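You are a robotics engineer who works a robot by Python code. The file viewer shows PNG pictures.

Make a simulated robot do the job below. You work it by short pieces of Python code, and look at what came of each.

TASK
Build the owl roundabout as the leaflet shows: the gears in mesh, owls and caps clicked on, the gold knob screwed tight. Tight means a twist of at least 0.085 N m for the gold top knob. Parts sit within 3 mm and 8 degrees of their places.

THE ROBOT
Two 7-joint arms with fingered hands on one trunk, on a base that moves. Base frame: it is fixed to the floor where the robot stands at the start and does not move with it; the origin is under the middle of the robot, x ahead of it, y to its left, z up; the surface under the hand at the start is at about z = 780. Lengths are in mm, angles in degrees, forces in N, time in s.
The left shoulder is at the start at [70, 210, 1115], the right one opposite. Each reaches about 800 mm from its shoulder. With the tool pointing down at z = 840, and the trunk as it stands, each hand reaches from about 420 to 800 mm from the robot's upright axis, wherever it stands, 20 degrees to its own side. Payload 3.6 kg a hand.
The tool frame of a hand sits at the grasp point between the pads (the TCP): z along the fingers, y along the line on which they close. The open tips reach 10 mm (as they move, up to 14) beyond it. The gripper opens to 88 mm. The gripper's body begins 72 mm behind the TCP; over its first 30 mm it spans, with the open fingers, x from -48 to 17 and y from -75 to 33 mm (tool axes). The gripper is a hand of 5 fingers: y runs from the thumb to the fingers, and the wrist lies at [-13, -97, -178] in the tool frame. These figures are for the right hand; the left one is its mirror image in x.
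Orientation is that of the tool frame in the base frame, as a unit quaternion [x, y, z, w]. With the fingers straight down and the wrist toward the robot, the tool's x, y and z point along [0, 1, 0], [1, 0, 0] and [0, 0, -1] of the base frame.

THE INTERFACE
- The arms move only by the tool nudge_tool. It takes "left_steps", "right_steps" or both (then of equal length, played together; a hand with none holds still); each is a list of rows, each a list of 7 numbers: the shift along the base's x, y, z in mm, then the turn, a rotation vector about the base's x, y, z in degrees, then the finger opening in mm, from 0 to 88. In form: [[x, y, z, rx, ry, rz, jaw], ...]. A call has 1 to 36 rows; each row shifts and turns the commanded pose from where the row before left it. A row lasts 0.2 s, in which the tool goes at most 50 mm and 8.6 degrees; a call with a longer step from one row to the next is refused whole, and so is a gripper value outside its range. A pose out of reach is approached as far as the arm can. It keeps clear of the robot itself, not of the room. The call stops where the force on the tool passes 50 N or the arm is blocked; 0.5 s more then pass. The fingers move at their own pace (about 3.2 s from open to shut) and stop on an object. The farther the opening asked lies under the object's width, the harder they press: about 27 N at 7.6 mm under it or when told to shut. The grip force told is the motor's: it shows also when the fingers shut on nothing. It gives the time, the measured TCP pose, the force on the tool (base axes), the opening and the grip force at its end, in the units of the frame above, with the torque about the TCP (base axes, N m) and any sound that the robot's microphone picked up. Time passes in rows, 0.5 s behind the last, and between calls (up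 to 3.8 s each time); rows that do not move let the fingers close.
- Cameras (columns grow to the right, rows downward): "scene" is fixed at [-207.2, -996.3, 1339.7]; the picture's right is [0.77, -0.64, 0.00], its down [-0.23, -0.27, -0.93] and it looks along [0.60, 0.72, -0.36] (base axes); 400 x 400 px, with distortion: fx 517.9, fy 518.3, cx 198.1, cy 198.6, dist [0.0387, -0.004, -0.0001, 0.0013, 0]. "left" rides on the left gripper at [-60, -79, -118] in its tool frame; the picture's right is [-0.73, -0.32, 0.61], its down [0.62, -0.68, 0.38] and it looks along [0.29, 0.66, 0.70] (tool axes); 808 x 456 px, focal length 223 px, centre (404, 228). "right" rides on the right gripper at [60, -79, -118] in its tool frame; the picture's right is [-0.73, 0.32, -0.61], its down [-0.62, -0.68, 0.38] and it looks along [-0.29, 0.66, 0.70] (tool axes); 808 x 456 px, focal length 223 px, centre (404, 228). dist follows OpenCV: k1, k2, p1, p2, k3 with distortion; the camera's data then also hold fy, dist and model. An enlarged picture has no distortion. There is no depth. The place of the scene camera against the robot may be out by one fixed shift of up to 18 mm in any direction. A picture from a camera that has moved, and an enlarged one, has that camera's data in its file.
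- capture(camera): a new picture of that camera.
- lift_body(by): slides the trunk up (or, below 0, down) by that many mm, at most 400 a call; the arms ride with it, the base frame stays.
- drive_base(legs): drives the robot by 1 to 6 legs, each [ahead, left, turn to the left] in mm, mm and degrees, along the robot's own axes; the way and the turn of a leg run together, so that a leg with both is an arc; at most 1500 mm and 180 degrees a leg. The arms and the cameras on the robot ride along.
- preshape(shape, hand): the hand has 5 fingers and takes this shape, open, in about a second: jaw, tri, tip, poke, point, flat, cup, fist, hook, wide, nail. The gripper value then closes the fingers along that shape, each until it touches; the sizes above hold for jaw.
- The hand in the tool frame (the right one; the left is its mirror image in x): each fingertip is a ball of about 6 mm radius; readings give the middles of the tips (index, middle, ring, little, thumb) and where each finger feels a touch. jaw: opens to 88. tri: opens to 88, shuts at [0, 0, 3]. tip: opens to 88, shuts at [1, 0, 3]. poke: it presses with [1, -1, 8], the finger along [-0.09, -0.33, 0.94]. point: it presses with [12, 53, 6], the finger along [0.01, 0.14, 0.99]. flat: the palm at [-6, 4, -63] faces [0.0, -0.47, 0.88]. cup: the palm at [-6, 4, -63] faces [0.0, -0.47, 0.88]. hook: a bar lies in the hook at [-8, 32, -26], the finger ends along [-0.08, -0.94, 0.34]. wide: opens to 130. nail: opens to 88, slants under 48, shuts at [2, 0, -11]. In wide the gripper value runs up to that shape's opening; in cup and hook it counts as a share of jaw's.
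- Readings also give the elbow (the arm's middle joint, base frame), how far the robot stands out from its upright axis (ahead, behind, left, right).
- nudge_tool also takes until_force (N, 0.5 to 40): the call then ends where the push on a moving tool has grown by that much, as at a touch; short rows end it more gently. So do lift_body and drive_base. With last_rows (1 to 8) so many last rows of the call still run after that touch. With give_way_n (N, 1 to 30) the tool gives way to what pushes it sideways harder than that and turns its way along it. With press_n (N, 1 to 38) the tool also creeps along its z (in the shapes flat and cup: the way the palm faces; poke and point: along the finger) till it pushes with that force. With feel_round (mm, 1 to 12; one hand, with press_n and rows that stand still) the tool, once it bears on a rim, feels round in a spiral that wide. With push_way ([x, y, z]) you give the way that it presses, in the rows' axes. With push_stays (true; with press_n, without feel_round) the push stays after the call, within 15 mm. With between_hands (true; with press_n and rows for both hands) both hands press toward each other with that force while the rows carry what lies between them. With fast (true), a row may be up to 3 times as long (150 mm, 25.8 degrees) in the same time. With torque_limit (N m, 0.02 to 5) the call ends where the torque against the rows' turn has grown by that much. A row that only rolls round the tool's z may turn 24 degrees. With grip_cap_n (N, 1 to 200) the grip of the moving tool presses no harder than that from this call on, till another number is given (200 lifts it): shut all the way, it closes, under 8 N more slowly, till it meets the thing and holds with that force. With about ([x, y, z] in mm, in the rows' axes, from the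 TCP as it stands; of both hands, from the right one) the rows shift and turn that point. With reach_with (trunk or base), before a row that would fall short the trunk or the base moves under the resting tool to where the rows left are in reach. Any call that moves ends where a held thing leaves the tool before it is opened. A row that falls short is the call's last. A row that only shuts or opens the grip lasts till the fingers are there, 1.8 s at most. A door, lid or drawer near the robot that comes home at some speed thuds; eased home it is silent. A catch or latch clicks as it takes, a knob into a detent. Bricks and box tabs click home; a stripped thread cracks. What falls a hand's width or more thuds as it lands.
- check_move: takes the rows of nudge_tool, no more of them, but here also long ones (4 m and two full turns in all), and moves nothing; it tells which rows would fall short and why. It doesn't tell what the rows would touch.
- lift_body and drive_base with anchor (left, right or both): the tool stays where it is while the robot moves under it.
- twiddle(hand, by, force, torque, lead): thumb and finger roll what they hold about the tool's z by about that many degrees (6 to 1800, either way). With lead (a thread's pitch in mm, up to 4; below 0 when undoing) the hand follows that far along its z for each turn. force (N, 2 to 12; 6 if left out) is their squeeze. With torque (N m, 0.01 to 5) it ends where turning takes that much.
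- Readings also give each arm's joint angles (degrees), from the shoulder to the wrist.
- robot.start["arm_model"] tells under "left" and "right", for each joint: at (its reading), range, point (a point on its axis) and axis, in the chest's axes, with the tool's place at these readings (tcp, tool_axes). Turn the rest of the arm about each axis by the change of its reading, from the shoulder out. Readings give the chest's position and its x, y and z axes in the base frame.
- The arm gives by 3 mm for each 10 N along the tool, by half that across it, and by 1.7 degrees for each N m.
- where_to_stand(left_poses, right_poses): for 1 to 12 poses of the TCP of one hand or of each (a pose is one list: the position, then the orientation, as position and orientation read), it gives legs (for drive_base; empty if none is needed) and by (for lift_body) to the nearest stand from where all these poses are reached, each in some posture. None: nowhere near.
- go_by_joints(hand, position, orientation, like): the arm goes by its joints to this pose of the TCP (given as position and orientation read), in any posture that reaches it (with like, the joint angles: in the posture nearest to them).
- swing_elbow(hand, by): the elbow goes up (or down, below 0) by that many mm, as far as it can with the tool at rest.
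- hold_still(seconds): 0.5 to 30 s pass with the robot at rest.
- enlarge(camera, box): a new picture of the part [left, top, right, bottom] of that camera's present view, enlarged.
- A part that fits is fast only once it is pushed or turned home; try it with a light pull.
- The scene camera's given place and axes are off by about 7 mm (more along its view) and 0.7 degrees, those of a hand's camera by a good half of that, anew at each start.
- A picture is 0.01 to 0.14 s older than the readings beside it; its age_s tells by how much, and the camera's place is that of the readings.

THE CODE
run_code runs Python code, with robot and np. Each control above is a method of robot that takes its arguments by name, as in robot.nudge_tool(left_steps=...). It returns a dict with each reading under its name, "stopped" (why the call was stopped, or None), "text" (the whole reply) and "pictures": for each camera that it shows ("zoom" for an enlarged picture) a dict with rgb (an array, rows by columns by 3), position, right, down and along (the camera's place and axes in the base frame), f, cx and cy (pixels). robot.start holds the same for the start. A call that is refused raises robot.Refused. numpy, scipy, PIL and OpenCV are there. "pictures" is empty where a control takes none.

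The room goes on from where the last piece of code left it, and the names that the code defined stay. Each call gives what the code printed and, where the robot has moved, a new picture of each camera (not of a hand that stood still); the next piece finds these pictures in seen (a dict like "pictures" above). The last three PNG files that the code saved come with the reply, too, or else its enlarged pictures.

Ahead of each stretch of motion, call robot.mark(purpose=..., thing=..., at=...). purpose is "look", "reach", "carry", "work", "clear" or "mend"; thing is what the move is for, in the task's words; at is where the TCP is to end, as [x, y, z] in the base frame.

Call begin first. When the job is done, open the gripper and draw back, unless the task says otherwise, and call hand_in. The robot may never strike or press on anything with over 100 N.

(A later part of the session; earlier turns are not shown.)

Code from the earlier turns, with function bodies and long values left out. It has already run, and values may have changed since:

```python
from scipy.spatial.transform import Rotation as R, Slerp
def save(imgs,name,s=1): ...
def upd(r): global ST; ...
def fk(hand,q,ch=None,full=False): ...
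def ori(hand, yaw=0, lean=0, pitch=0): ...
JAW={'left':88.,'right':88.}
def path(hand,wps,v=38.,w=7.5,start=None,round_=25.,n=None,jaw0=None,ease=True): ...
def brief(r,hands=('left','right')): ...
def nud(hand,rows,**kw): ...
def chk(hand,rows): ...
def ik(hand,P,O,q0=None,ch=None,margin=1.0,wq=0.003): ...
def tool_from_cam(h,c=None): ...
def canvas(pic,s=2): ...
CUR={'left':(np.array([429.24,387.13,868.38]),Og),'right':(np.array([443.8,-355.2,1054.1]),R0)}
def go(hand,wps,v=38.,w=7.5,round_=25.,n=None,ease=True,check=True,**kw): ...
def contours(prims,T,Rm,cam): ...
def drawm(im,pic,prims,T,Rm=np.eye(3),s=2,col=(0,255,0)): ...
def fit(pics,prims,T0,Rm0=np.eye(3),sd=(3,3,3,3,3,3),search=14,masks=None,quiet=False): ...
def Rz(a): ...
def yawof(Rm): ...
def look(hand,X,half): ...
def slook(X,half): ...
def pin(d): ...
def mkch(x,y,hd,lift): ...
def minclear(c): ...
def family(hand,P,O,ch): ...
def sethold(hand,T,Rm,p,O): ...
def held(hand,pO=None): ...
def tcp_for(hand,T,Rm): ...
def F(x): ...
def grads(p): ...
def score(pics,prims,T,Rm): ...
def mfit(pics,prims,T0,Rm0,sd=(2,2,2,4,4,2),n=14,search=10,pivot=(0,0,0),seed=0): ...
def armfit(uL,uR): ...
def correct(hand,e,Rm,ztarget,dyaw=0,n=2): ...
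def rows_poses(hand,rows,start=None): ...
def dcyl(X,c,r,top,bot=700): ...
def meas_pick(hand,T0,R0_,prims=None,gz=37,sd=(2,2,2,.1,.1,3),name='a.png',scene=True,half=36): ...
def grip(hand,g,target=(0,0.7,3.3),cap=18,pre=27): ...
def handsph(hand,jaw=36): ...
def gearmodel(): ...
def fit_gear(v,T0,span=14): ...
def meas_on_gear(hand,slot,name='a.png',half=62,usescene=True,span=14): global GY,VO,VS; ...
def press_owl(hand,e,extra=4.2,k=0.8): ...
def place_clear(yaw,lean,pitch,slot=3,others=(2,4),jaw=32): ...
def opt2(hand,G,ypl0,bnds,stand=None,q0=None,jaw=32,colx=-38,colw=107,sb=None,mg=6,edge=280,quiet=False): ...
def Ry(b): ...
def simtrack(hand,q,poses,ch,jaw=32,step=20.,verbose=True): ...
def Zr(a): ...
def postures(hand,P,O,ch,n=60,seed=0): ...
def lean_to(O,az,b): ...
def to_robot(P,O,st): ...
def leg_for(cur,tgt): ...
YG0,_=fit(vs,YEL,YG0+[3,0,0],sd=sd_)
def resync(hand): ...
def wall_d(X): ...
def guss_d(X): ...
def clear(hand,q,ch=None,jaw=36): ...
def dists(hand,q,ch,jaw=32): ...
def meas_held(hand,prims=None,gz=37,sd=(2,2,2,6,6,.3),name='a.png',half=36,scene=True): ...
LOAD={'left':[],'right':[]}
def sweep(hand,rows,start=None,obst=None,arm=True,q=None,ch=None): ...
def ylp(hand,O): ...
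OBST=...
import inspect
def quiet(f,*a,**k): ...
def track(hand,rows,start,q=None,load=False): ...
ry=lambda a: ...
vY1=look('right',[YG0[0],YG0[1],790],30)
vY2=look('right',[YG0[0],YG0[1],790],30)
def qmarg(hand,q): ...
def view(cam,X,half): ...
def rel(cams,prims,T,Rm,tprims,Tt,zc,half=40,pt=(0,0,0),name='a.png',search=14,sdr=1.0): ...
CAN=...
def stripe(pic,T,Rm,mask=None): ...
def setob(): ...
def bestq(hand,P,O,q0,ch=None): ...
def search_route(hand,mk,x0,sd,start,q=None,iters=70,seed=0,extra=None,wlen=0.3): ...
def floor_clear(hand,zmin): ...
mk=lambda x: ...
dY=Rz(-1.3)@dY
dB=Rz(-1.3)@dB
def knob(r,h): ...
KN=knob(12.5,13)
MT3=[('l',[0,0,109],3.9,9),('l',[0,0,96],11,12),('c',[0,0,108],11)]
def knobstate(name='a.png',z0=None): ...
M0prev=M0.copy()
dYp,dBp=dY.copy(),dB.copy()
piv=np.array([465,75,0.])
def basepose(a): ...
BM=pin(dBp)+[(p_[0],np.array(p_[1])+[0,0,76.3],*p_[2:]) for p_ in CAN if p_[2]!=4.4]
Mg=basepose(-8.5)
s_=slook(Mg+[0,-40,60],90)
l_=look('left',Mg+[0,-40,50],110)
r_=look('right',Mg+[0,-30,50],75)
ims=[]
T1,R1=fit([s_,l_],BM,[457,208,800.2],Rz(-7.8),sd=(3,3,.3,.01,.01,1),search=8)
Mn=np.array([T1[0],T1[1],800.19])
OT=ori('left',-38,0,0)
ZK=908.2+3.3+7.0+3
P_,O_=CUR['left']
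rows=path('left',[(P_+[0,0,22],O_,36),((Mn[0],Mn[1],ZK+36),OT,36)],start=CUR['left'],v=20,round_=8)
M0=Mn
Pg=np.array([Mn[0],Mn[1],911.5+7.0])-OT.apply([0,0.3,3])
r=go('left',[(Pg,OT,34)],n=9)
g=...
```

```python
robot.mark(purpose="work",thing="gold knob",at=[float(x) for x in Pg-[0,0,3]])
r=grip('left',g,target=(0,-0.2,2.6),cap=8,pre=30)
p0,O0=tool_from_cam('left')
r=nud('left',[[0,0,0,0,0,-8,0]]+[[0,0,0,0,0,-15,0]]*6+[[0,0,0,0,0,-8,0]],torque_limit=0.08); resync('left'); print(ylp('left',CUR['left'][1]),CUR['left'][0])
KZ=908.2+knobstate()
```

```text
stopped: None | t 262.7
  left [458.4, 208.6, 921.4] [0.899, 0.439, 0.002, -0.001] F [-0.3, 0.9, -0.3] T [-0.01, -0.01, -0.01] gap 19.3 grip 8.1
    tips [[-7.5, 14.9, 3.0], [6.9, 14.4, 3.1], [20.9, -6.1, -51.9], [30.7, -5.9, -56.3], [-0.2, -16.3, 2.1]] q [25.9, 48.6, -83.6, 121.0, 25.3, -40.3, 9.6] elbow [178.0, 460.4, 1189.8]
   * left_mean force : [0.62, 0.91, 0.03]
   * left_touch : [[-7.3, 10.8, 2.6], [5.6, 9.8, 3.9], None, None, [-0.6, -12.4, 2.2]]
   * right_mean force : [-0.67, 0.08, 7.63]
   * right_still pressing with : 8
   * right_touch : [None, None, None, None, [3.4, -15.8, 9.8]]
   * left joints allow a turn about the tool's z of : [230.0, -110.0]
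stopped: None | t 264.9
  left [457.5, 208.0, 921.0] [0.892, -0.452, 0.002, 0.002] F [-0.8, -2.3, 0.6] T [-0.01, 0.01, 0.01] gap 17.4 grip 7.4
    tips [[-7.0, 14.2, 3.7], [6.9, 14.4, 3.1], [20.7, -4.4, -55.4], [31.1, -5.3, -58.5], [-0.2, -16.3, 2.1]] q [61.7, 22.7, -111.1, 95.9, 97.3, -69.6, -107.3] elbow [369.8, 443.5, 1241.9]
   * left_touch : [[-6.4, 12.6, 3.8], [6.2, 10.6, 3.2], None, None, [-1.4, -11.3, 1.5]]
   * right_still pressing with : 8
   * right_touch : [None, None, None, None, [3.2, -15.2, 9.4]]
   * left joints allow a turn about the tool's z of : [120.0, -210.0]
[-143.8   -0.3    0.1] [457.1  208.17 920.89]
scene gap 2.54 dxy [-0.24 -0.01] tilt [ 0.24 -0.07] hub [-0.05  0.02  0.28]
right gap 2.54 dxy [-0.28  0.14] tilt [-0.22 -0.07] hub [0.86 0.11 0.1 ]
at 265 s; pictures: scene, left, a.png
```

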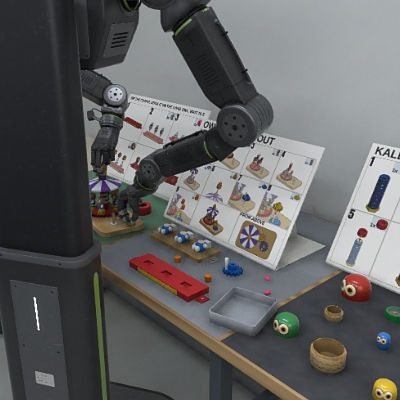

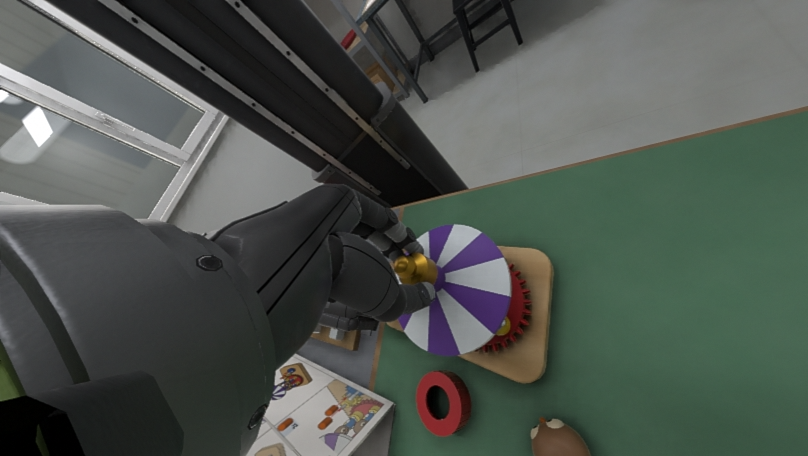

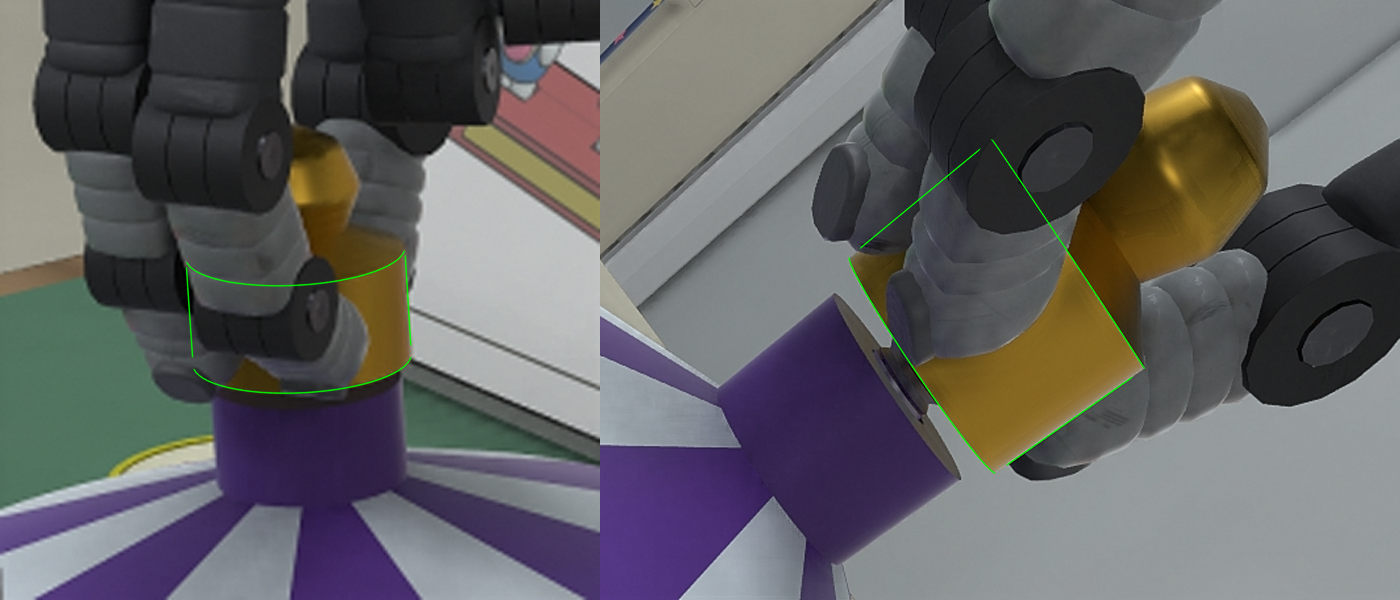

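```python
YAWK=-144.
def back(to=-30.,dz=-0.4):
    global YAWK
    d=to-YAWK; w=np.array([.5,1,1,1,1,1,.5]); w=w/w.sum()
    rows=[[0,0,0,0,0,0,33]]+[[0,0,0,0,0,float(d*x),33] for x in w]+[[0,0,0,0,0,0,0]]
    assert robot.check_move(left_steps=rows)['text'].startswith('every row')
    r,_=quiet(nud,'left',rows); YAWK=to; return r
def turn(d,step=18.,lim=0.07,dz=True):
    global YAWK
    n=int(np.ceil(d/step))+1; w=np.ones(n); w[[0,-1]]=.5; w/=w.sum()
    rows=[[0,0,float(-1.25/360*d*x) if dz else 0,0,0,float(-d*x),0] for x in w]
    assert robot.check_move(left_steps=rows)['text'].startswith('every row')
    try: r,_=quiet(nud,'left',rows,torque_limit=lim)
    except robot.Refused as ex:
        print('refused',ex); return turn(d,step,lim,False)
    resync('left'); YAWK=ylp('left',CUR['left'][1])[0] if r['stopped'] else YAWK-d
    print('stopped',r['stopped'],'t',r['clock'],'yaw',ylp('left',CUR['left'][1]),CUR['left'][0],'F',r['left_force'],'T',r['left_wrist_torque'],'q',r['left_joint angles'],r.get('heard'),r.get('right_still pressing with'))
    return r
for k in range(4):
    back(-30); r=turn(115)
    gp=knobstate(); KZ=908.2+gp
    if r['stopped'] or gp<1.2: break
```

```text
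stopped None t 271.6 yaw [-145.2   -0.4    0.2] [456.56 207.25 920.58] F [0.5, -4.0, 0.5] T [-0.03, 0.03, 0.01] q [64.1, 21.2, -114.6, 95.5, 99.8, -67.7, -108.7] None 8
scene gap 2.16 dxy [-0.18  0.  ] tilt [-0.16 -0.06] hub [-0.05  0.02  0.27]
right gap 2.17 dxy [-0.24  0.16] tilt [-0.27 -0.17] hub [0.93 0.16 0.06]
stopped None t 278.5 yaw [-145.    -0.3   -0.1] [457.17 207.99 919.49] F [-3.4, -3.2, 0.5] T [-0.03, 0.01, -0.03] q [66.4, 20.5, -117.5, 96.0, 101.6, -65.1, -108.7] None 8
scene gap 1.89 dxy [-0.26  0.  ] tilt [ 0.27 -0.4 ] hub [-0.75  0.05  0.2 ]
right gap 1.76 dxy [-0.25 -0.05] tilt [-0.25  0.02] hub [ 0.15  0.18 -0.23]
stopped None t 285.1 yaw [-144.8   -0.5   -0. ] [457.06 206.78 920.09] F [-2.9, -5.3, -0.4] T [-0.04, 0.04, 0.02] q [68.8, 19.2, -120.8, 95.9, 104.3, -62.3, -109.5] None 8
scene gap 0.62 dxy [-0.28 -0.01] tilt [0.45 0.57] hub [-0.77  0.05  0.89]
right gap 1.43 dxy [-0.31 -0.02] tilt [-0.19 -0.25] hub [-0.09  0.12  0.11]
at 285 s; pictures: scene, a.png
```

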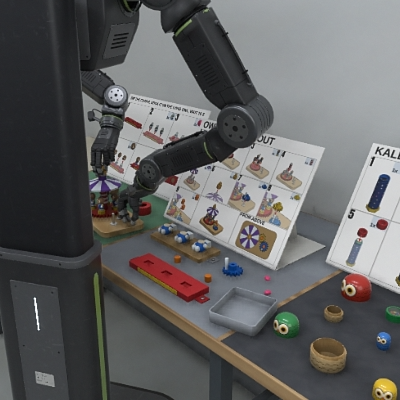

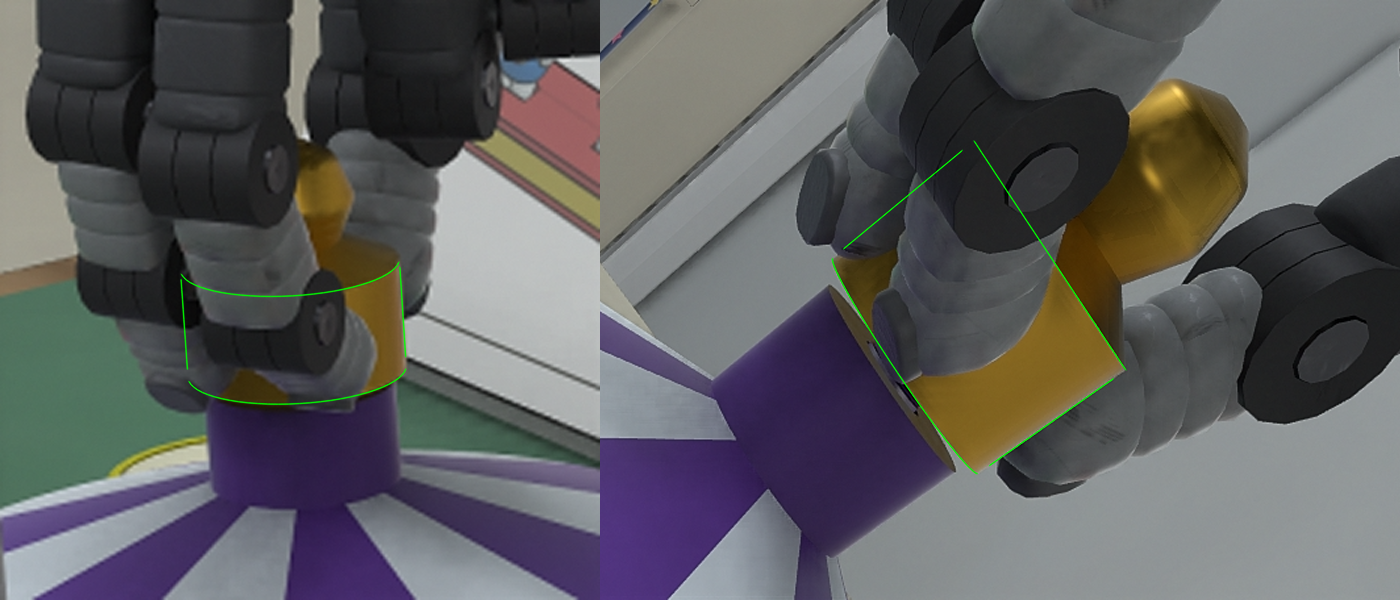

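```python
def turn(d,step=18.,lim=0.07,sh=(0,0)):
    global YAWK
    n=int(np.ceil(d/step))+1; w=np.ones(n); w[[0,-1]]=.5; w/=w.sum()
    rows=[[float(sh[0]*x),float(sh[1]*x),float(-1.25/360*d*x),0,0,float(-d*x),0] for x in w]
    assert robot.check_move(left_steps=rows)['text'].startswith('every row')
    r,_=quiet(nud,'left',rows,torque_limit=lim)
    resync('left'); YAWK=ylp('left',CUR['left'][1])[0] if r['stopped'] else YAWK-d
    print('stopped',r['stopped'],'t',r['clock'],'yaw',ylp('left',CUR['left'][1]),CUR['left'][0],'F',r['left_force'],'T',r['left_wrist_torque'],'q',r['left_joint angles'],r.get('heard'),r.get('right_still pressing with'),'RF',r['right_force'])
    return r
def gapr(name='a.png'):
    v=view('right',M0+[0,0,115],24)
    Tb,Rb=fit(v,MT3[1:],M0,np.eye(3),sd=(1,.3,2,.01,.01,.01),search=25,quiet=True); Ta,Ra=fit(v,KN,np.array([0,0,KZ-800.2-0.4])+Tb,np.eye(3),sd=(1,.3,3,2,2,.01),search=6,quiet=True)
    g_=Ta[2]-Tb[2]-108; print('gap %.2f'%g_,'hub',Tb-M0); save(v,name,1.5); return g_
KZ=908.2+1.43
for k in range(4):
    r=back(-30); print('after grip F',r['left_force'],'T',r['left_wrist_torque'])
    r=turn(115,step=8,sh=(-0.3,-0.6) if k==0 else (0,0))
    gp=gapr(); KZ=908.2+gp
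    if r['stopped'] or gp<0.25: break
```

```text
after grip F [-0.4, 0.1, -1.1] T [-0.02, 0.01, -0.01]
stopped stopped in row 5 (left hand): the torque grew by the amount asked; the commanded pose is now the measured one t 291.8 yaw [-57.9  -0.4  -0. ] [457.76 208.8  918.69] F [1.2, 0.5, -0.5] T [0.0, 0.02, 0.08] q [51.3, 45.6, -108.3, 116.7, 45.2, -29.5, -7.3] None 8 RF [-0.5, -0.3, 5.9]
gap 1.36 hub [-0.72  0.12 -1.09]
at 292 s; pictures: scene, left, a.png
```

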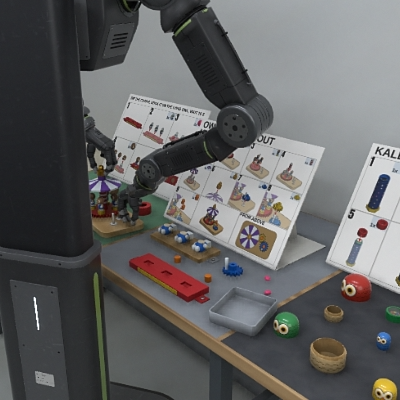

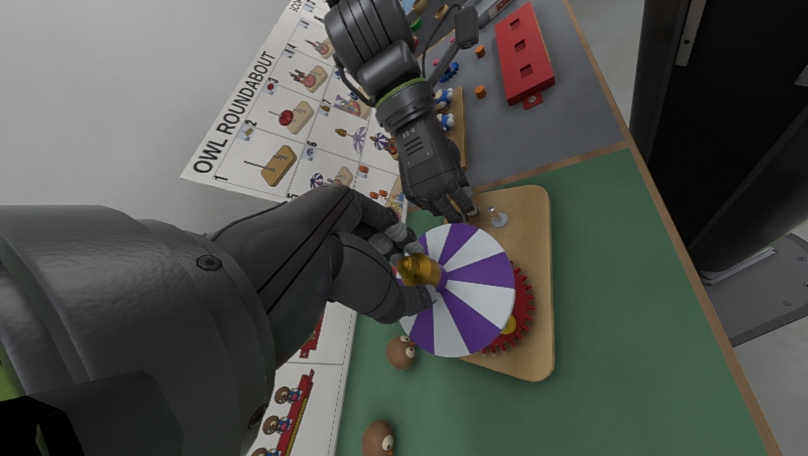

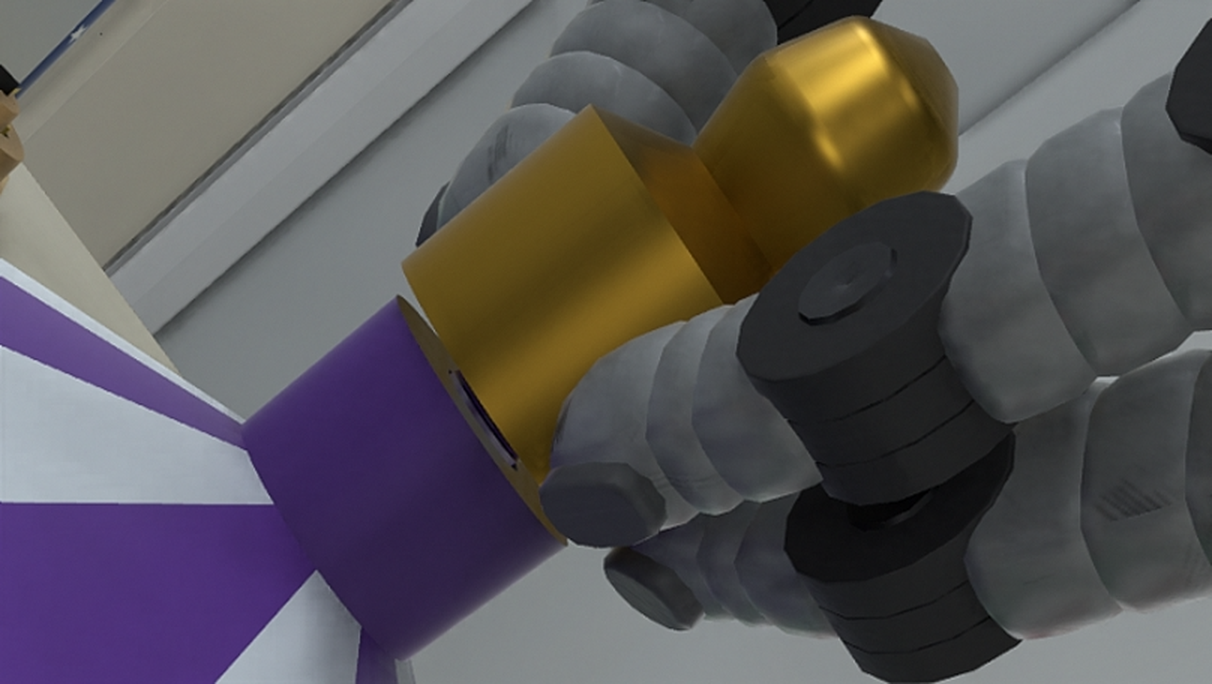

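```python
def tq(n=12):
    a=[]
    for i in range(n):
        c=robot.check_move(left_steps=[[0,0,0,0,0,0,0]]); a.append(c.get('left_wrist_torque'))
    return a
print(tq(4)); print([robot.capture(camera='scene').get('left_wrist_torque') for i in range(3)])
```

```text
[None, None, None, None]
[None, None, None]
at 292 s; pictures: scene
```

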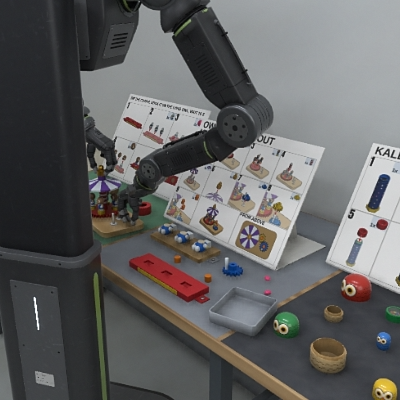

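```python
def tq(n=5):
    a=[]
    for i in range(n):
        c=upd(robot.hold_still(seconds=0.5)); a.append(c['left_wrist_torque'][2])
        if c.get('heard'): print('heard',c['heard'])
    print('Tz',a,'mean %.3f'%np.mean(a),'grip',c['left_grip_force']); return np.mean(a)
t0=tq(4)
r=nud('left',[[0,0,0,0,0,-1.5,0]]*3,torque_limit=0.05); t1=tq(4)
```

```text
Tz [0.08, 0.09, 0.07, 0.1] mean 0.085 grip 8.1
stopped: None | t 294.8
  left [458.1, 209.0, 919.0] [0.97, 0.241, 0.003, 0.0] F [0.9, -0.3, 0.5] T [0.01, -0.01, 0.1] gap 17.1 grip 8.0
    tips [[-6.9, 14.4, 2.6], [9.3, 10.9, 3.0], [20.6, -3.7, -55.5], [31.0, -4.8, -58.4], [1.2, -17.5, 2.3]] q [55.1, 44.3, -112.0, 115.5, 51.3, -27.6, -13.6] elbow [259.9, 494.3, 1240.2]
   * left_touch : [[-6.6, 10.6, 3.1], [6.2, 7.6, 3.4], None, None, [-0.1, -12.4, 2.6]]
   * right_still pressing with : 8
   * right_touch : [None, None, None, None, [2.2, -16.0, 10.4]]
   * left joints allow a turn about the tool's z of : [200.0, -130.0]
Tz [0.08, 0.09, 0.11, 0.13] mean 0.102 grip 8.1
at 297 s; pictures: scene, left
```

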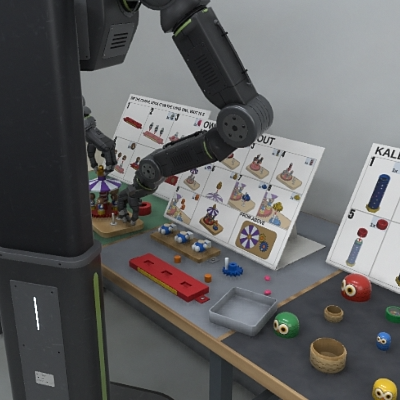

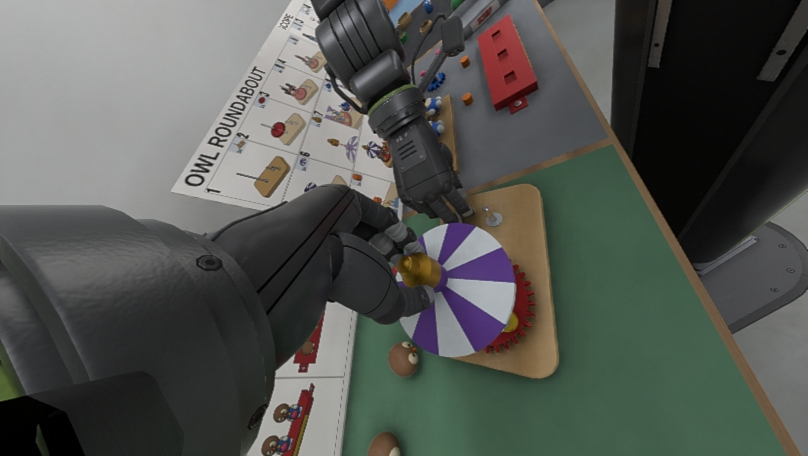

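```python
r=nud('left',[[0,0,0,0,0,0,0]]+[[0,0,0,0,0,-1.25,0]]*4,torque_limit=0.05,grip_cap_n=12); t2=tq(5)
g_=gapr(); save([look('left',M0+[0,0,118],32)],'b.png',1.3)
```

```text
stopped: None | t 298.2
  left [459.3, 208.3, 919.3] [0.98, 0.199, 0.002, 0.001] F [0.3, 0.2, 0.7] T [0.02, -0.01, 0.12] gap 17.0 grip 12.6
    tips [[-5.4, 14.0, 2.6], [8.9, 10.3, 2.6], [20.6, -3.7, -55.5], [31.0, -4.8, -58.4], [0.2, -17.0, 1.9]] q [59.5, 42.3, -116.3, 114.2, 58.9, -25.7, -21.4] elbow [277.8, 497.4, 1254.7]
   * left_touch : [[-5.9, 10.9, 2.7], [3.9, 6.4, 3.0], None, None, [0.4, -13.1, 1.3]]
   * right_still pressing with : 8
   * right_touch : [None, None, None, None, [3.5, -16.2, 10.3]]
   * left joints allow a turn about the tool's z of : [200.0, -140.0]
Tz [0.11, 0.14, 0.11, 0.13, 0.12] mean 0.122 grip 11.9
gap 1.31 hub [-0.43  0.11 -1.17]
at 301 s; pictures: scene, left, a.png, b.png
```

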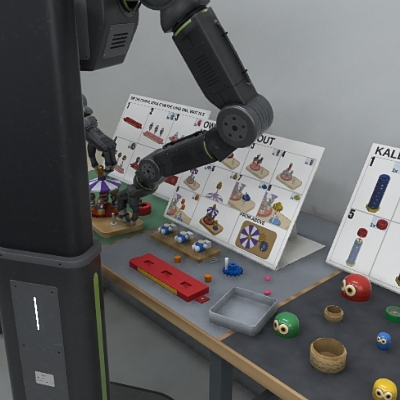

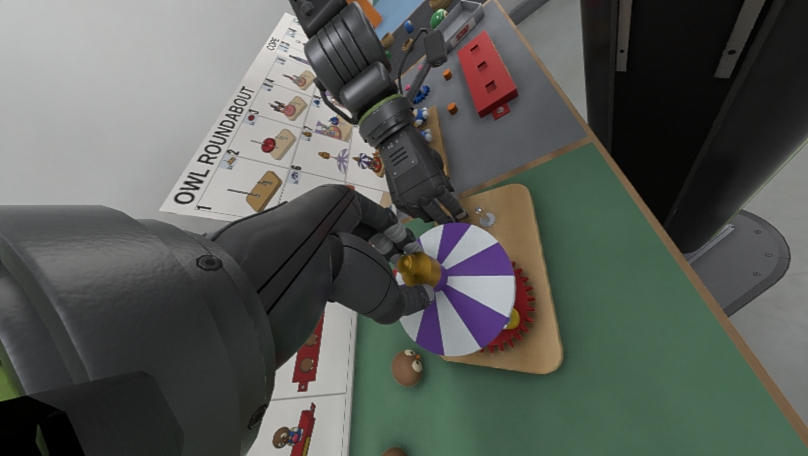

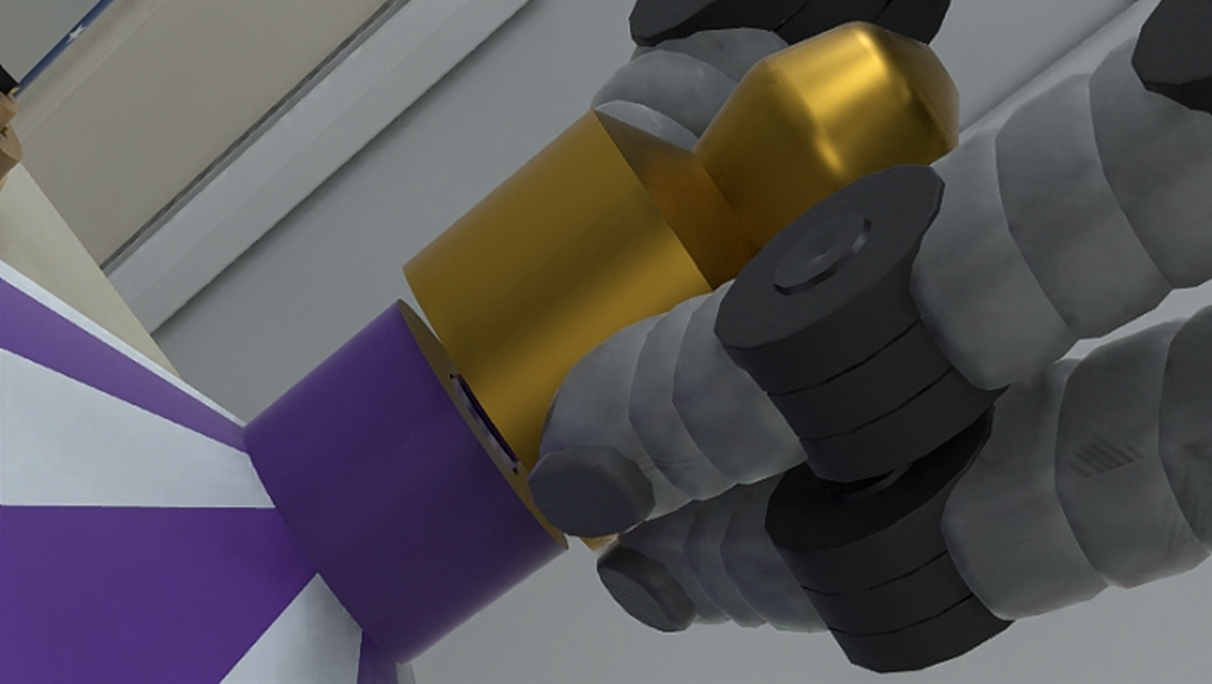

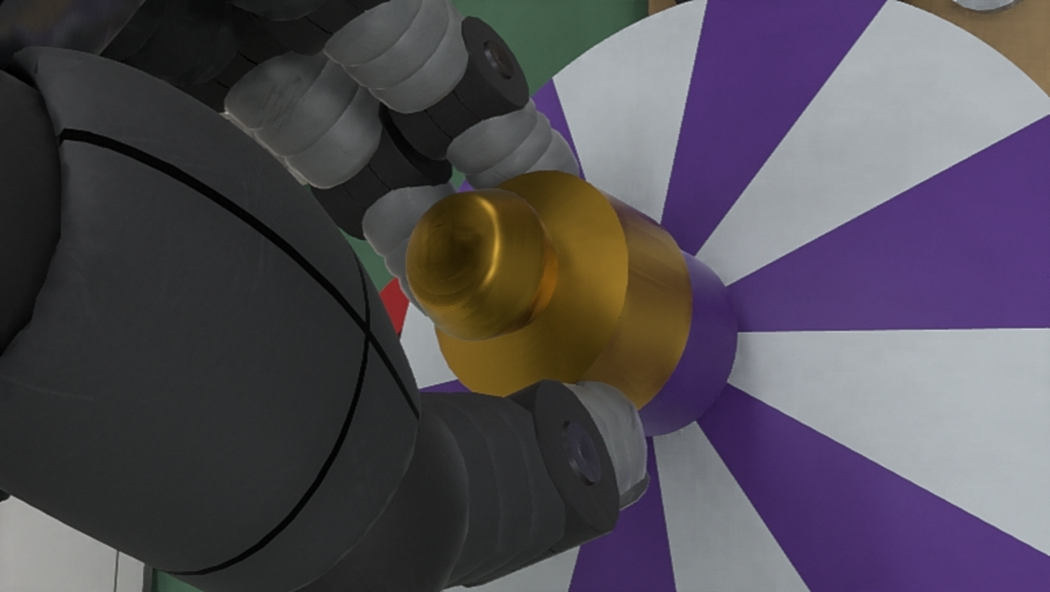

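```python
l_=look('left',M0+[0,-40,50],110); s_=slook(M0+[0,-40,60],90)
T1,R1=fit([s_,l_],BM,M0,Rz(-7.3),sd=(3,3,.3,.01,.01,1),search=10); print(T1,yawof(R1))
M0=np.array([T1[0],T1[1],800.19]); dY=R1@dYp; dB=R1@dBp; dY[2]=dB[2]=0; BYAW=yawof(R1)-1.3
def setob2():
    OBST.clear(); OBST['knob']=(M0[:2],12.5,939); OBST['canopy']=(M0[:2],52,883.5,879); OBST['canopy1']=(M0[:2],44,886,879); OBST['canopy2']=(M0[:2],30,891,879); OBST['red']=(M0[:2],51,808.5); OBST['owls']=(M0[:2],42.7,855.6)
    OBST['pinY']=(M0[:2]+dY[:2],3.3,830.2); OBST['pinB']=(M0[:2]+dB[:2],3.3,830.2)
setob2(); print(M0+dY,M0+dB)
_hs=handsph
def handcaps(hand,jaw):
    S=_hs(hand,jaw); out=[S]
    for a,b in [(0,3),(3,6),(6,10),(1,4),(4,7),(7,11),(2,5),(5,8),(8,9),(14,12),(15,13),(14,16)]:
        for t in (.33,.66): out.append((S[a]*(1-t)+S[b]*t)[None])
    return np.vstack(out)
def hclear(hand,O,G,obs,jaw=20):
    H=handcaps(hand,jaw); X=G+O.apply(H[:,:3]-[0,.3,3]); return min(float((dcyl(X,*o)-H[:,3]).min()) for o in obs)
obs=[OBST[k] for k in ('knob','canopy','canopy1','canopy2')]
for nm,d_ in (('Y',dY),('B',dB)):
    print(nm,'rows: lean; cols yaw',list(range(-40,181,15)))
    for l_ in (-40,-25,-12,0,8,15,25,40):
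        print('%4d'%l_,' '.join('%4.0f'%min(hclear('right',ori('right',y_,l_,-2),M0+d_+[0,0,17+h],obs) for h in (0,10,20,32)) for y_ in range(-40,181,15)))
print('Y lean -10, by height')
for h in (32,25,20,15,10,5,0): print('%4d'%h,' '.join('%4.0f'%hclear('right',ori('right',y_,-10,-2),M0+dY+[0,0,17+h],obs) for y_ in range(-40,61,10)))
```

```text
fit: shift [[-4.0, 2.0], [10.0, 0.0]] d [-2.81 -0.07 -0.94 -0.    0.    0.66] +- [0.06 0.04 0.05 0.01 0.01 0.05] inl 254 / 680
[453.91 207.43 799.25] -6.64
[463.29 141.5  800.19] [431.24 118.25 800.19]
Y rows: lean; cols yaw [-40, -25, -10, 5, 20, 35, 50, 65, 80, 95, 110, 125, 140, 155, 170]
 -40  -27  -33  -27  -27  -25  -22  -17  -15  -15  -14   -8   -8   -3   -1    2
 -25  -38  -25  -19  -19  -14  -17  -16  -14  -13  -13  -12  -12  -12  -11  -10
 -12  -19  -16  -16  -14  -14  -14  -14  -14  -14  -14  -14  -13  -12  -11  -11
   0  -17  -15   -7   -2   -8  -11  -11  -14  -14  -13  -14  -14  -15  -15  -15
   8  -15   -6    2    7    1   -6  -10  -11  -12  -14  -15  -15  -15  -17  -17
  15   -8    1    8   12    5   -3   -8  -10  -12  -13  -13  -15  -15  -16  -16
  25   -1    6   13   15    9    2   -5   -8  -11  -13  -14  -15  -15  -22  -24
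  40    6   12   18   19   14    9    3   -5  -10  -12  -12  -15  -17  -26  -27
B rows: lean; cols yaw [-40, -25, -10, 5, 20, 35, 50, 65, 80, 95, 110, 125, 140, 155, 170]
 -40  -30  -22  -22  -18  -15  -13   -8   -7   -2    6   15   23   25   28   31
 -25  -19  -10   -8  -12  -12  -11   -5   -7   -5    1    9   13   13   15   19
 -12   -5    4    5   -1   -4   -4   -4   -5   -6   -4    3    1    1    4    9
   0   10   19   19   13    8    3   -1   -2   -7   -7   -3   -9  -12  -11   -5
   8   19   29   29   21   13    7    2   -0   -6   -8   -6  -10  -12  -11  -10
  15   28   35   31   25   17   10    5    1   -5   -7   -8  -13  -13  -13  -15
  25   32   38   35   29   22   15    9    3   -2   -8  -11  -13  -16  -23  -24
  40   36   40   36   32   27   21   14    7    1   -6  -11  -15  -19  -26  -27
Y lean -10, by height
  32  -10   -9   -8   -5   -0   -3   -9  -11  -12  -12  -12
  25  -13  -13  -11   -6   -1   -7   -8  -10  -11  -11  -11
  20  -12  -11  -10   -8   -2   -7  -11  -11  -11  -11  -11
  15  -14  -14  -14   -9   -5   -9   -9  -11  -11  -11  -11
  10  -17  -16  -14  -12   -7  -11  -13  -13  -13  -13  -13
   5  -16  -16  -15  -14  -10   -9  -11  -11  -11  -11  -11
   0  -17  -16  -16  -16  -12  -14  -14  -15  -15  -15  -15
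at 301 s; pictures: 844_zoom.png, 845_zoom.png
```

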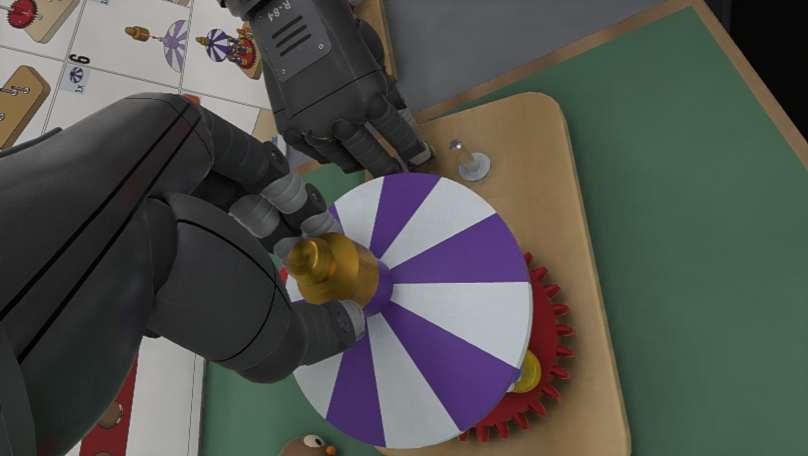

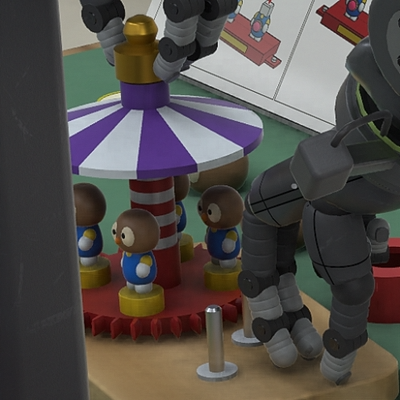

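```python
M0=np.array([456.0,207.5,800.19]); setob2()
def pz(G,O): return [float(x) for x in np.r_[np.array(G)-O.apply([0,.3,3]),O.as_quat()]]
OY=ori('right',5,15,-2); OB=ori('right',15,8,-2)
poses=[pz(M0+dY+[0,0,17],OY),pz(M0+dY+[0,0,60],OY),pz(M0+dB+[0,0,17],OB),pz(M0+dB+[0,0,60],OB),pz([516.7,-256.2,797],ori('right',20,8,-2)),pz([450,-135,788],ori('right',5,15,-2)),pz([447,-249,788],ori('right',5,8,-2)),pz([450,0,797],OY)]
w_=robot.where_to_stand(right_poses=poses); print(w_['text'][:400])
for st_ in [(265,13,33,275),(265,13,33,200),(130,13,33,200),(120,-20,15,120),(100,60,0,100),(60,100,0,60),(97,-96,33,200),(97,-96,33,100)]:
    ch=mkch(*st_); out=[]
    for p_ in poses[::2]+poses[5:6]:
        O=R.from_quat(p_[3:]); q,e=ik('right',np.array(p_[:3]),O,q0=[-20,40,-40,110,0,-30,20],ch=ch); q,m,e=bestq('right',np.array(p_[:3]),O,q,ch); out.append((round(m),fk('right',q,ch,True)[2][3].round().tolist()))
    print(st_,out)
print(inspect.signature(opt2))
```

```text
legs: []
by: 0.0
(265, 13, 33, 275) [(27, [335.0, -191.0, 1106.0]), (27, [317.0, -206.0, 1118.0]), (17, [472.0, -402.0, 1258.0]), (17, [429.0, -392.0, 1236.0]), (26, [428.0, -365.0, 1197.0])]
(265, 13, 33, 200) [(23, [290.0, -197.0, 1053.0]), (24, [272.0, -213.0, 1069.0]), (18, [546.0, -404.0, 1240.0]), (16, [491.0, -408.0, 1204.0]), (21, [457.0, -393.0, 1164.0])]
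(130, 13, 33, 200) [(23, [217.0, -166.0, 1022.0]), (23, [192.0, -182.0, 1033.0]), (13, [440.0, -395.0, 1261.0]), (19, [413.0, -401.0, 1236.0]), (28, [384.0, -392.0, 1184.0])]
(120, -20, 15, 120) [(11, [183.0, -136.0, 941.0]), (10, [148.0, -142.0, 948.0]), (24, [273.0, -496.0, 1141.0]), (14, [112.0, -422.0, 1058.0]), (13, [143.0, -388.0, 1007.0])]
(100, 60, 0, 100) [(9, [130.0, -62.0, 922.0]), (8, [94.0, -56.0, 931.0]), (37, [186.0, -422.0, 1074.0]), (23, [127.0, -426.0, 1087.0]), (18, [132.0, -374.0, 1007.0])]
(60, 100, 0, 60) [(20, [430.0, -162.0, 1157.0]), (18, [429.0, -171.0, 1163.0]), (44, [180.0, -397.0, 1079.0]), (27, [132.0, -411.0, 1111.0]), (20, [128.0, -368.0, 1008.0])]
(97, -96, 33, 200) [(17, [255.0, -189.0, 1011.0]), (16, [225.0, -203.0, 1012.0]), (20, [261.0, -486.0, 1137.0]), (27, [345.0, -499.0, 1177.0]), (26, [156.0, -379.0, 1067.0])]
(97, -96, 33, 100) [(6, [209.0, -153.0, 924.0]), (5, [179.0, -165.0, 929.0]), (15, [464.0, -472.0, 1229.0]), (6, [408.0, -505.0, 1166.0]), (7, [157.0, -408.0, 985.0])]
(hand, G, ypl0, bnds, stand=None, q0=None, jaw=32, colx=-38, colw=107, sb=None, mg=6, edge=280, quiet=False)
at 301 s; pictures: scene
```

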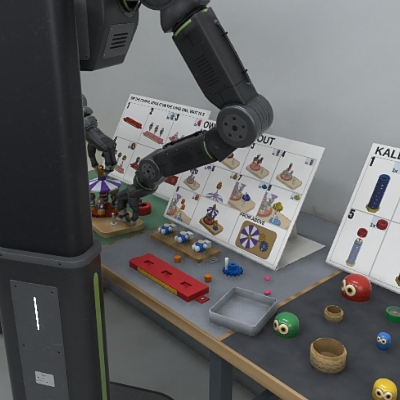

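```python
resync('left'); P_,O_=CUR['left']; PL_=np.array([385,345,985.])
robot.mark(purpose="clear",thing="gold knob",at=[float(x) for x in PL_])
r=nud('left',[[0,0,0,0,0,0,36]])
r=go('left',[(P_+[0,0,42],O_,36),(PL_,ori('left',-58,0,0),36)],v=28,round_=14)
KZ=908.2+1.7; print(gapr('b.png'))
s_=slook(M0+[0,-40,60],90); l_=look('left',M0+[0,-40,50],100); r_=look('right',M0+[0,-30,50],75); ims=[]
for p in (s_,l_,r_):
    T1,R1=mfit(p,BM,M0,Rz(-7),sd=(3,3,.7,.01,.01,2),n=6,search=20); print(T1,yawof(R1))
    s=600/p['rgb'].shape[0]; im=canvas(p,s); drawm(im,p,BM,T1,R1,s=s); w=im.shape[1]; ims.append(im[:600,max(0,w//2-330):w//2+330])
save(ims,'a.png')
```

```text
stopped: None | t 302.4
  left [459.3, 207.9, 919.3] [0.98, 0.197, 0.002, 0.0] F [0.3, 0.5, -0.2] T [0.02, 0.03, 0.0] gap 35.8 grip 0.0
    tips [[-6.6, 24.3, 2.8], [8.4, 24.1, 3.7], [20.7, -6.5, -47.8], [30.4, -6.8, -52.8], [-0.2, -25.2, 1.6]] q [59.6, 42.2, -116.4, 114.1, 59.2, -25.7, -21.7] elbow [274.7, 497.5, 1255.5]
   * left_mean force : [0.11, -0.01, -0.27]
   * right_mean force : [-0.09, -0.63, 8.58]
   * right_still pressing with : 8
   * right_touch : [None, None, None, None, [3.5, -16.5, 9.9]]
   * left joints allow a turn about the tool's z of : [200.0, -140.0]
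stopped: None | t 305.6
  left [385.1, 344.1, 986.9] [0.962, 0.274, 0.002, -0.001] F [0.0, -0.5, -0.7] T [0.01, 0.01, 0.01] gap 35.8 grip 0.0
    tips [[-6.6, 24.3, 2.8], [8.4, 24.1, 3.7], [20.7, -6.0, -46.8], [29.7, -6.4, -52.2], [-0.2, -25.2, 1.6]] q [75.2, 74.6, -123.5, 124.4, 93.8, -27.1, -59.7] elbow [128.4, 526.5, 1345.0]
   * right_still pressing with : 8
   * right_touch : [None, None, None, None, [2.6, -16.8, 9.5]]
   * left joints allow a turn about the tool's z of : [180.0, -10.0]
    CUR [385. 345. 985.] cam-derived [383.61 344.01 985.42] rot err [ 0.15 -0.07 -0.22]
gap 1.32 hub [ 0.14  0.16 -1.21]
1.3164708739855087
[453.5  205.23 800.08] -6.74
[453.87 208.11 799.72] -6.81
[455.8  205.12 798.78] -7.03
at 306 s; pictures: scene, left, b.png, a.png
```

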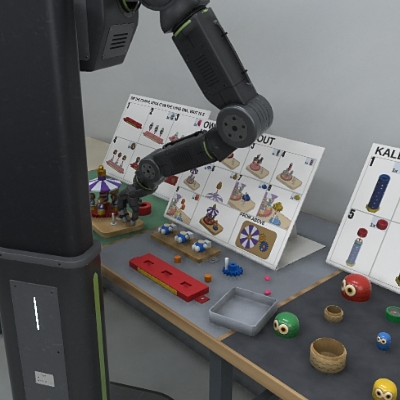

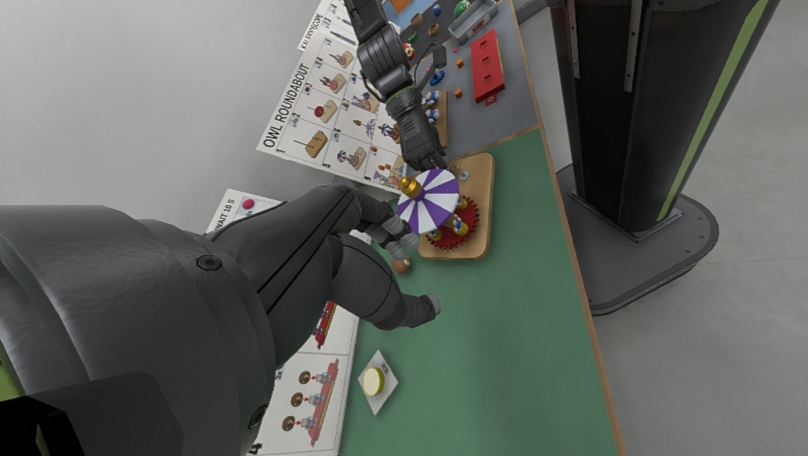

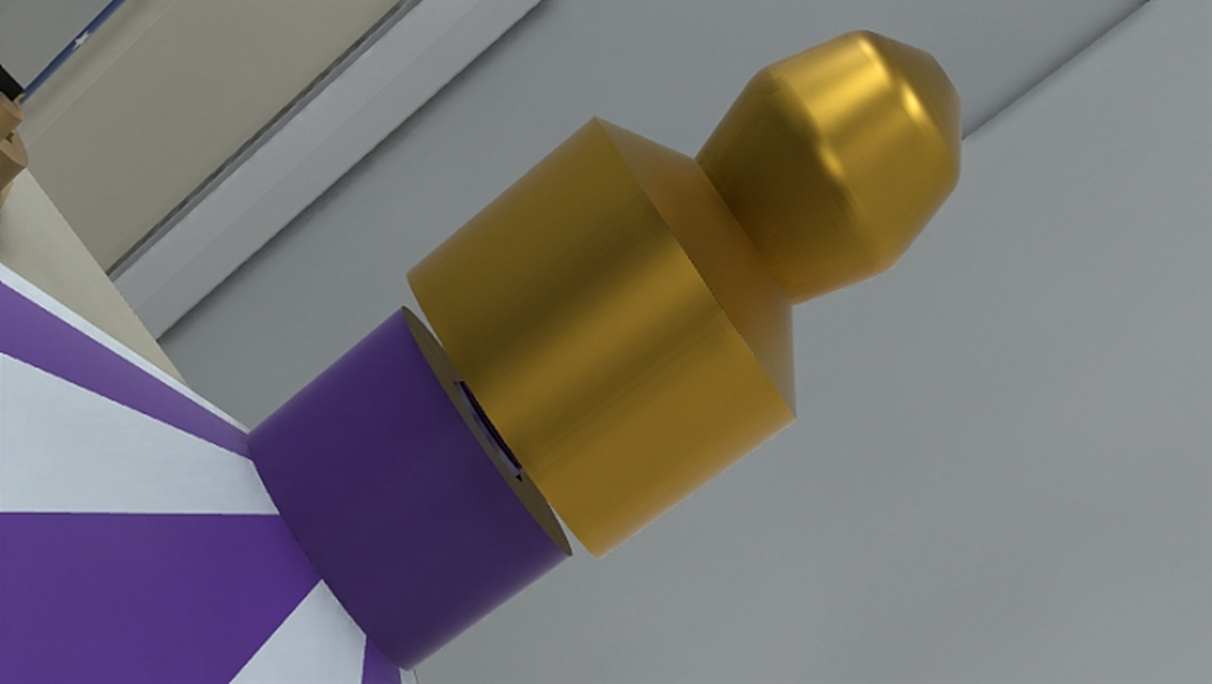

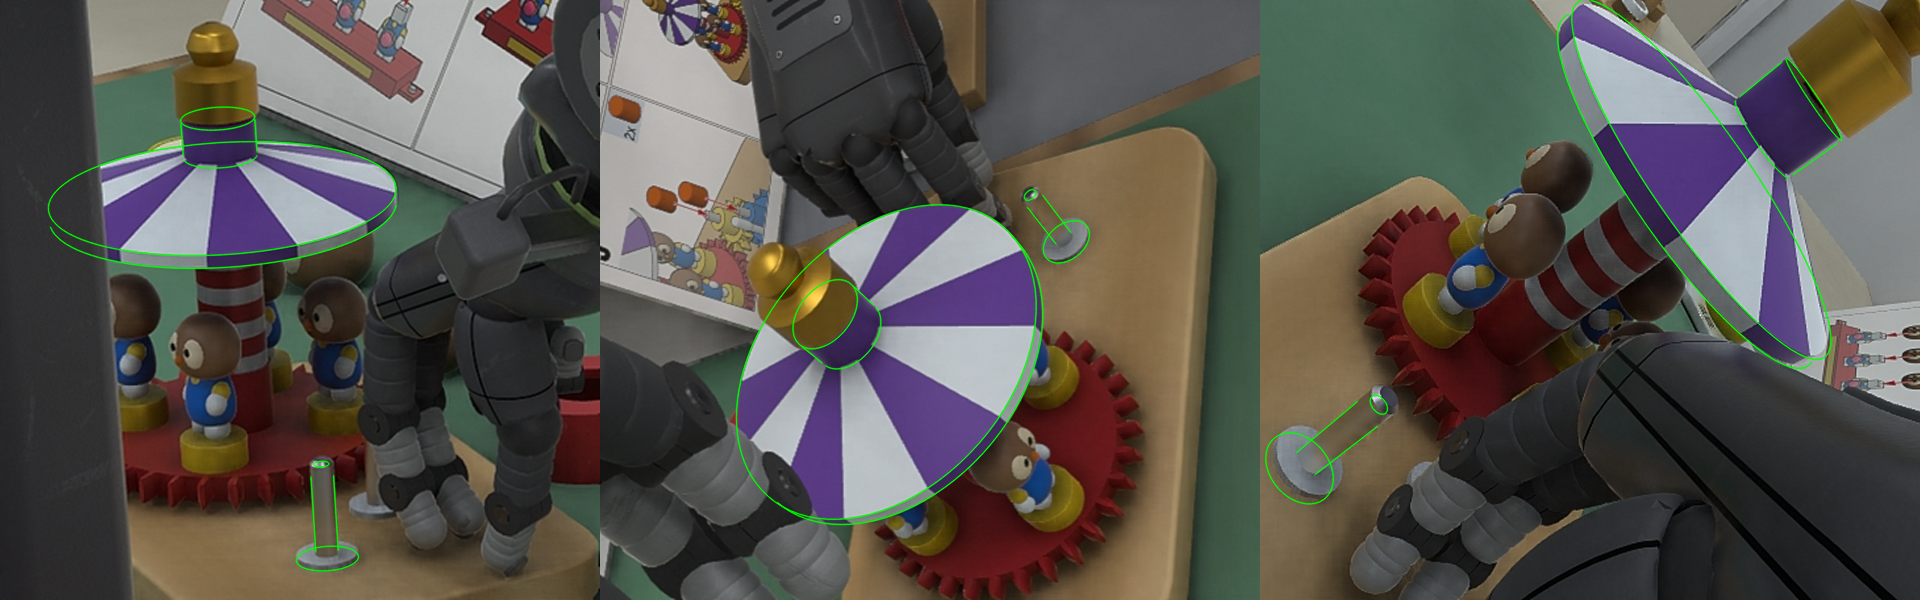

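```python
M0=np.array([454.8,207.5,800.19]); dY=Rz(-6.8)@dYp; dB=Rz(-6.8)@dBp; setob2()
def gearp(root,hr,hh,hole=3.6): return [('c',[0,0,hh],hr),('c',[0,0,hh],hole),('c',[0,0,8],hr,'near'),('l',[0,0,8],hr,hh-8),('c',[0,0,8],root,'near')]
out=[]
for hr in (8.5,9,9.5):
  for hh in (19,20,21,22):
    m=gearp(14.25,hr,hh); s_=0; Tk=[]
    for p in (vY1,vY2):
        T_,R_=fit(p,m,[YG0[0],YG0[1],780],np.eye(3),sd=(3,3,2,.01,.01,.01),search=12,quiet=True); s_+=score([p],m,T_,R_)/sum(len(x) for x in contours(m,T_,R_,p['position'])); Tk.append(T_.round(1))
    out.append((round(s_,2),hr,hh,Tk))
out.sort(key=lambda x:-x[0]); print(*out[:3],sep='\n')
HR,HH=out[0][1:3]; YEL=gearp(14.25,HR,HH); TY=out[0][3]
BLU=gearp(17.25,HR,HH)+[('l',[14,0,8],3,16),('l',[14,0,28],4.3,8),('c',[14,0,8],3,'near')]
sb=slook([516.7,-256.2,798],32); B0,RB=fit(sb,BLU,[517.5,-254.5,780],Rz(141),sd=(3,3,.1,.01,.01,8),search=20); print(B0,yawof(RB))
a=canvas(sb,1.7); drawm(a,sb,BLU,B0,RB,s=1.7); b=canvas(vY2,1.5); drawm(b,vY2,YEL,TY[1],s=1.5); save([a[:680],b[:680,250:950]],'a.png')
```

```text
(np.float64(7.03), 9, 20, [array([870.2,  23.8, 782.4]), array([871. ,  23. , 781.6])])
(np.float64(5.97), 9, 21, [array([871.5,  25.7, 778.1]), array([872.3,  25.5, 777.4])])
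(np.float64(5.4), 9, 22, [array([870.8,  24.7, 778.8]), array([871.2,  23.4, 779. ])])
fit: shift [[6.0, -7.0]] d [ 2.38  1.03  0.03  0.   -0.   -2.91] +- [0.13 0.13 0.1  0.01 0.01 0.53] inl 140 / 190
[ 519.88 -253.47  780.03] 138.09
at 306 s; pictures: a.png
```

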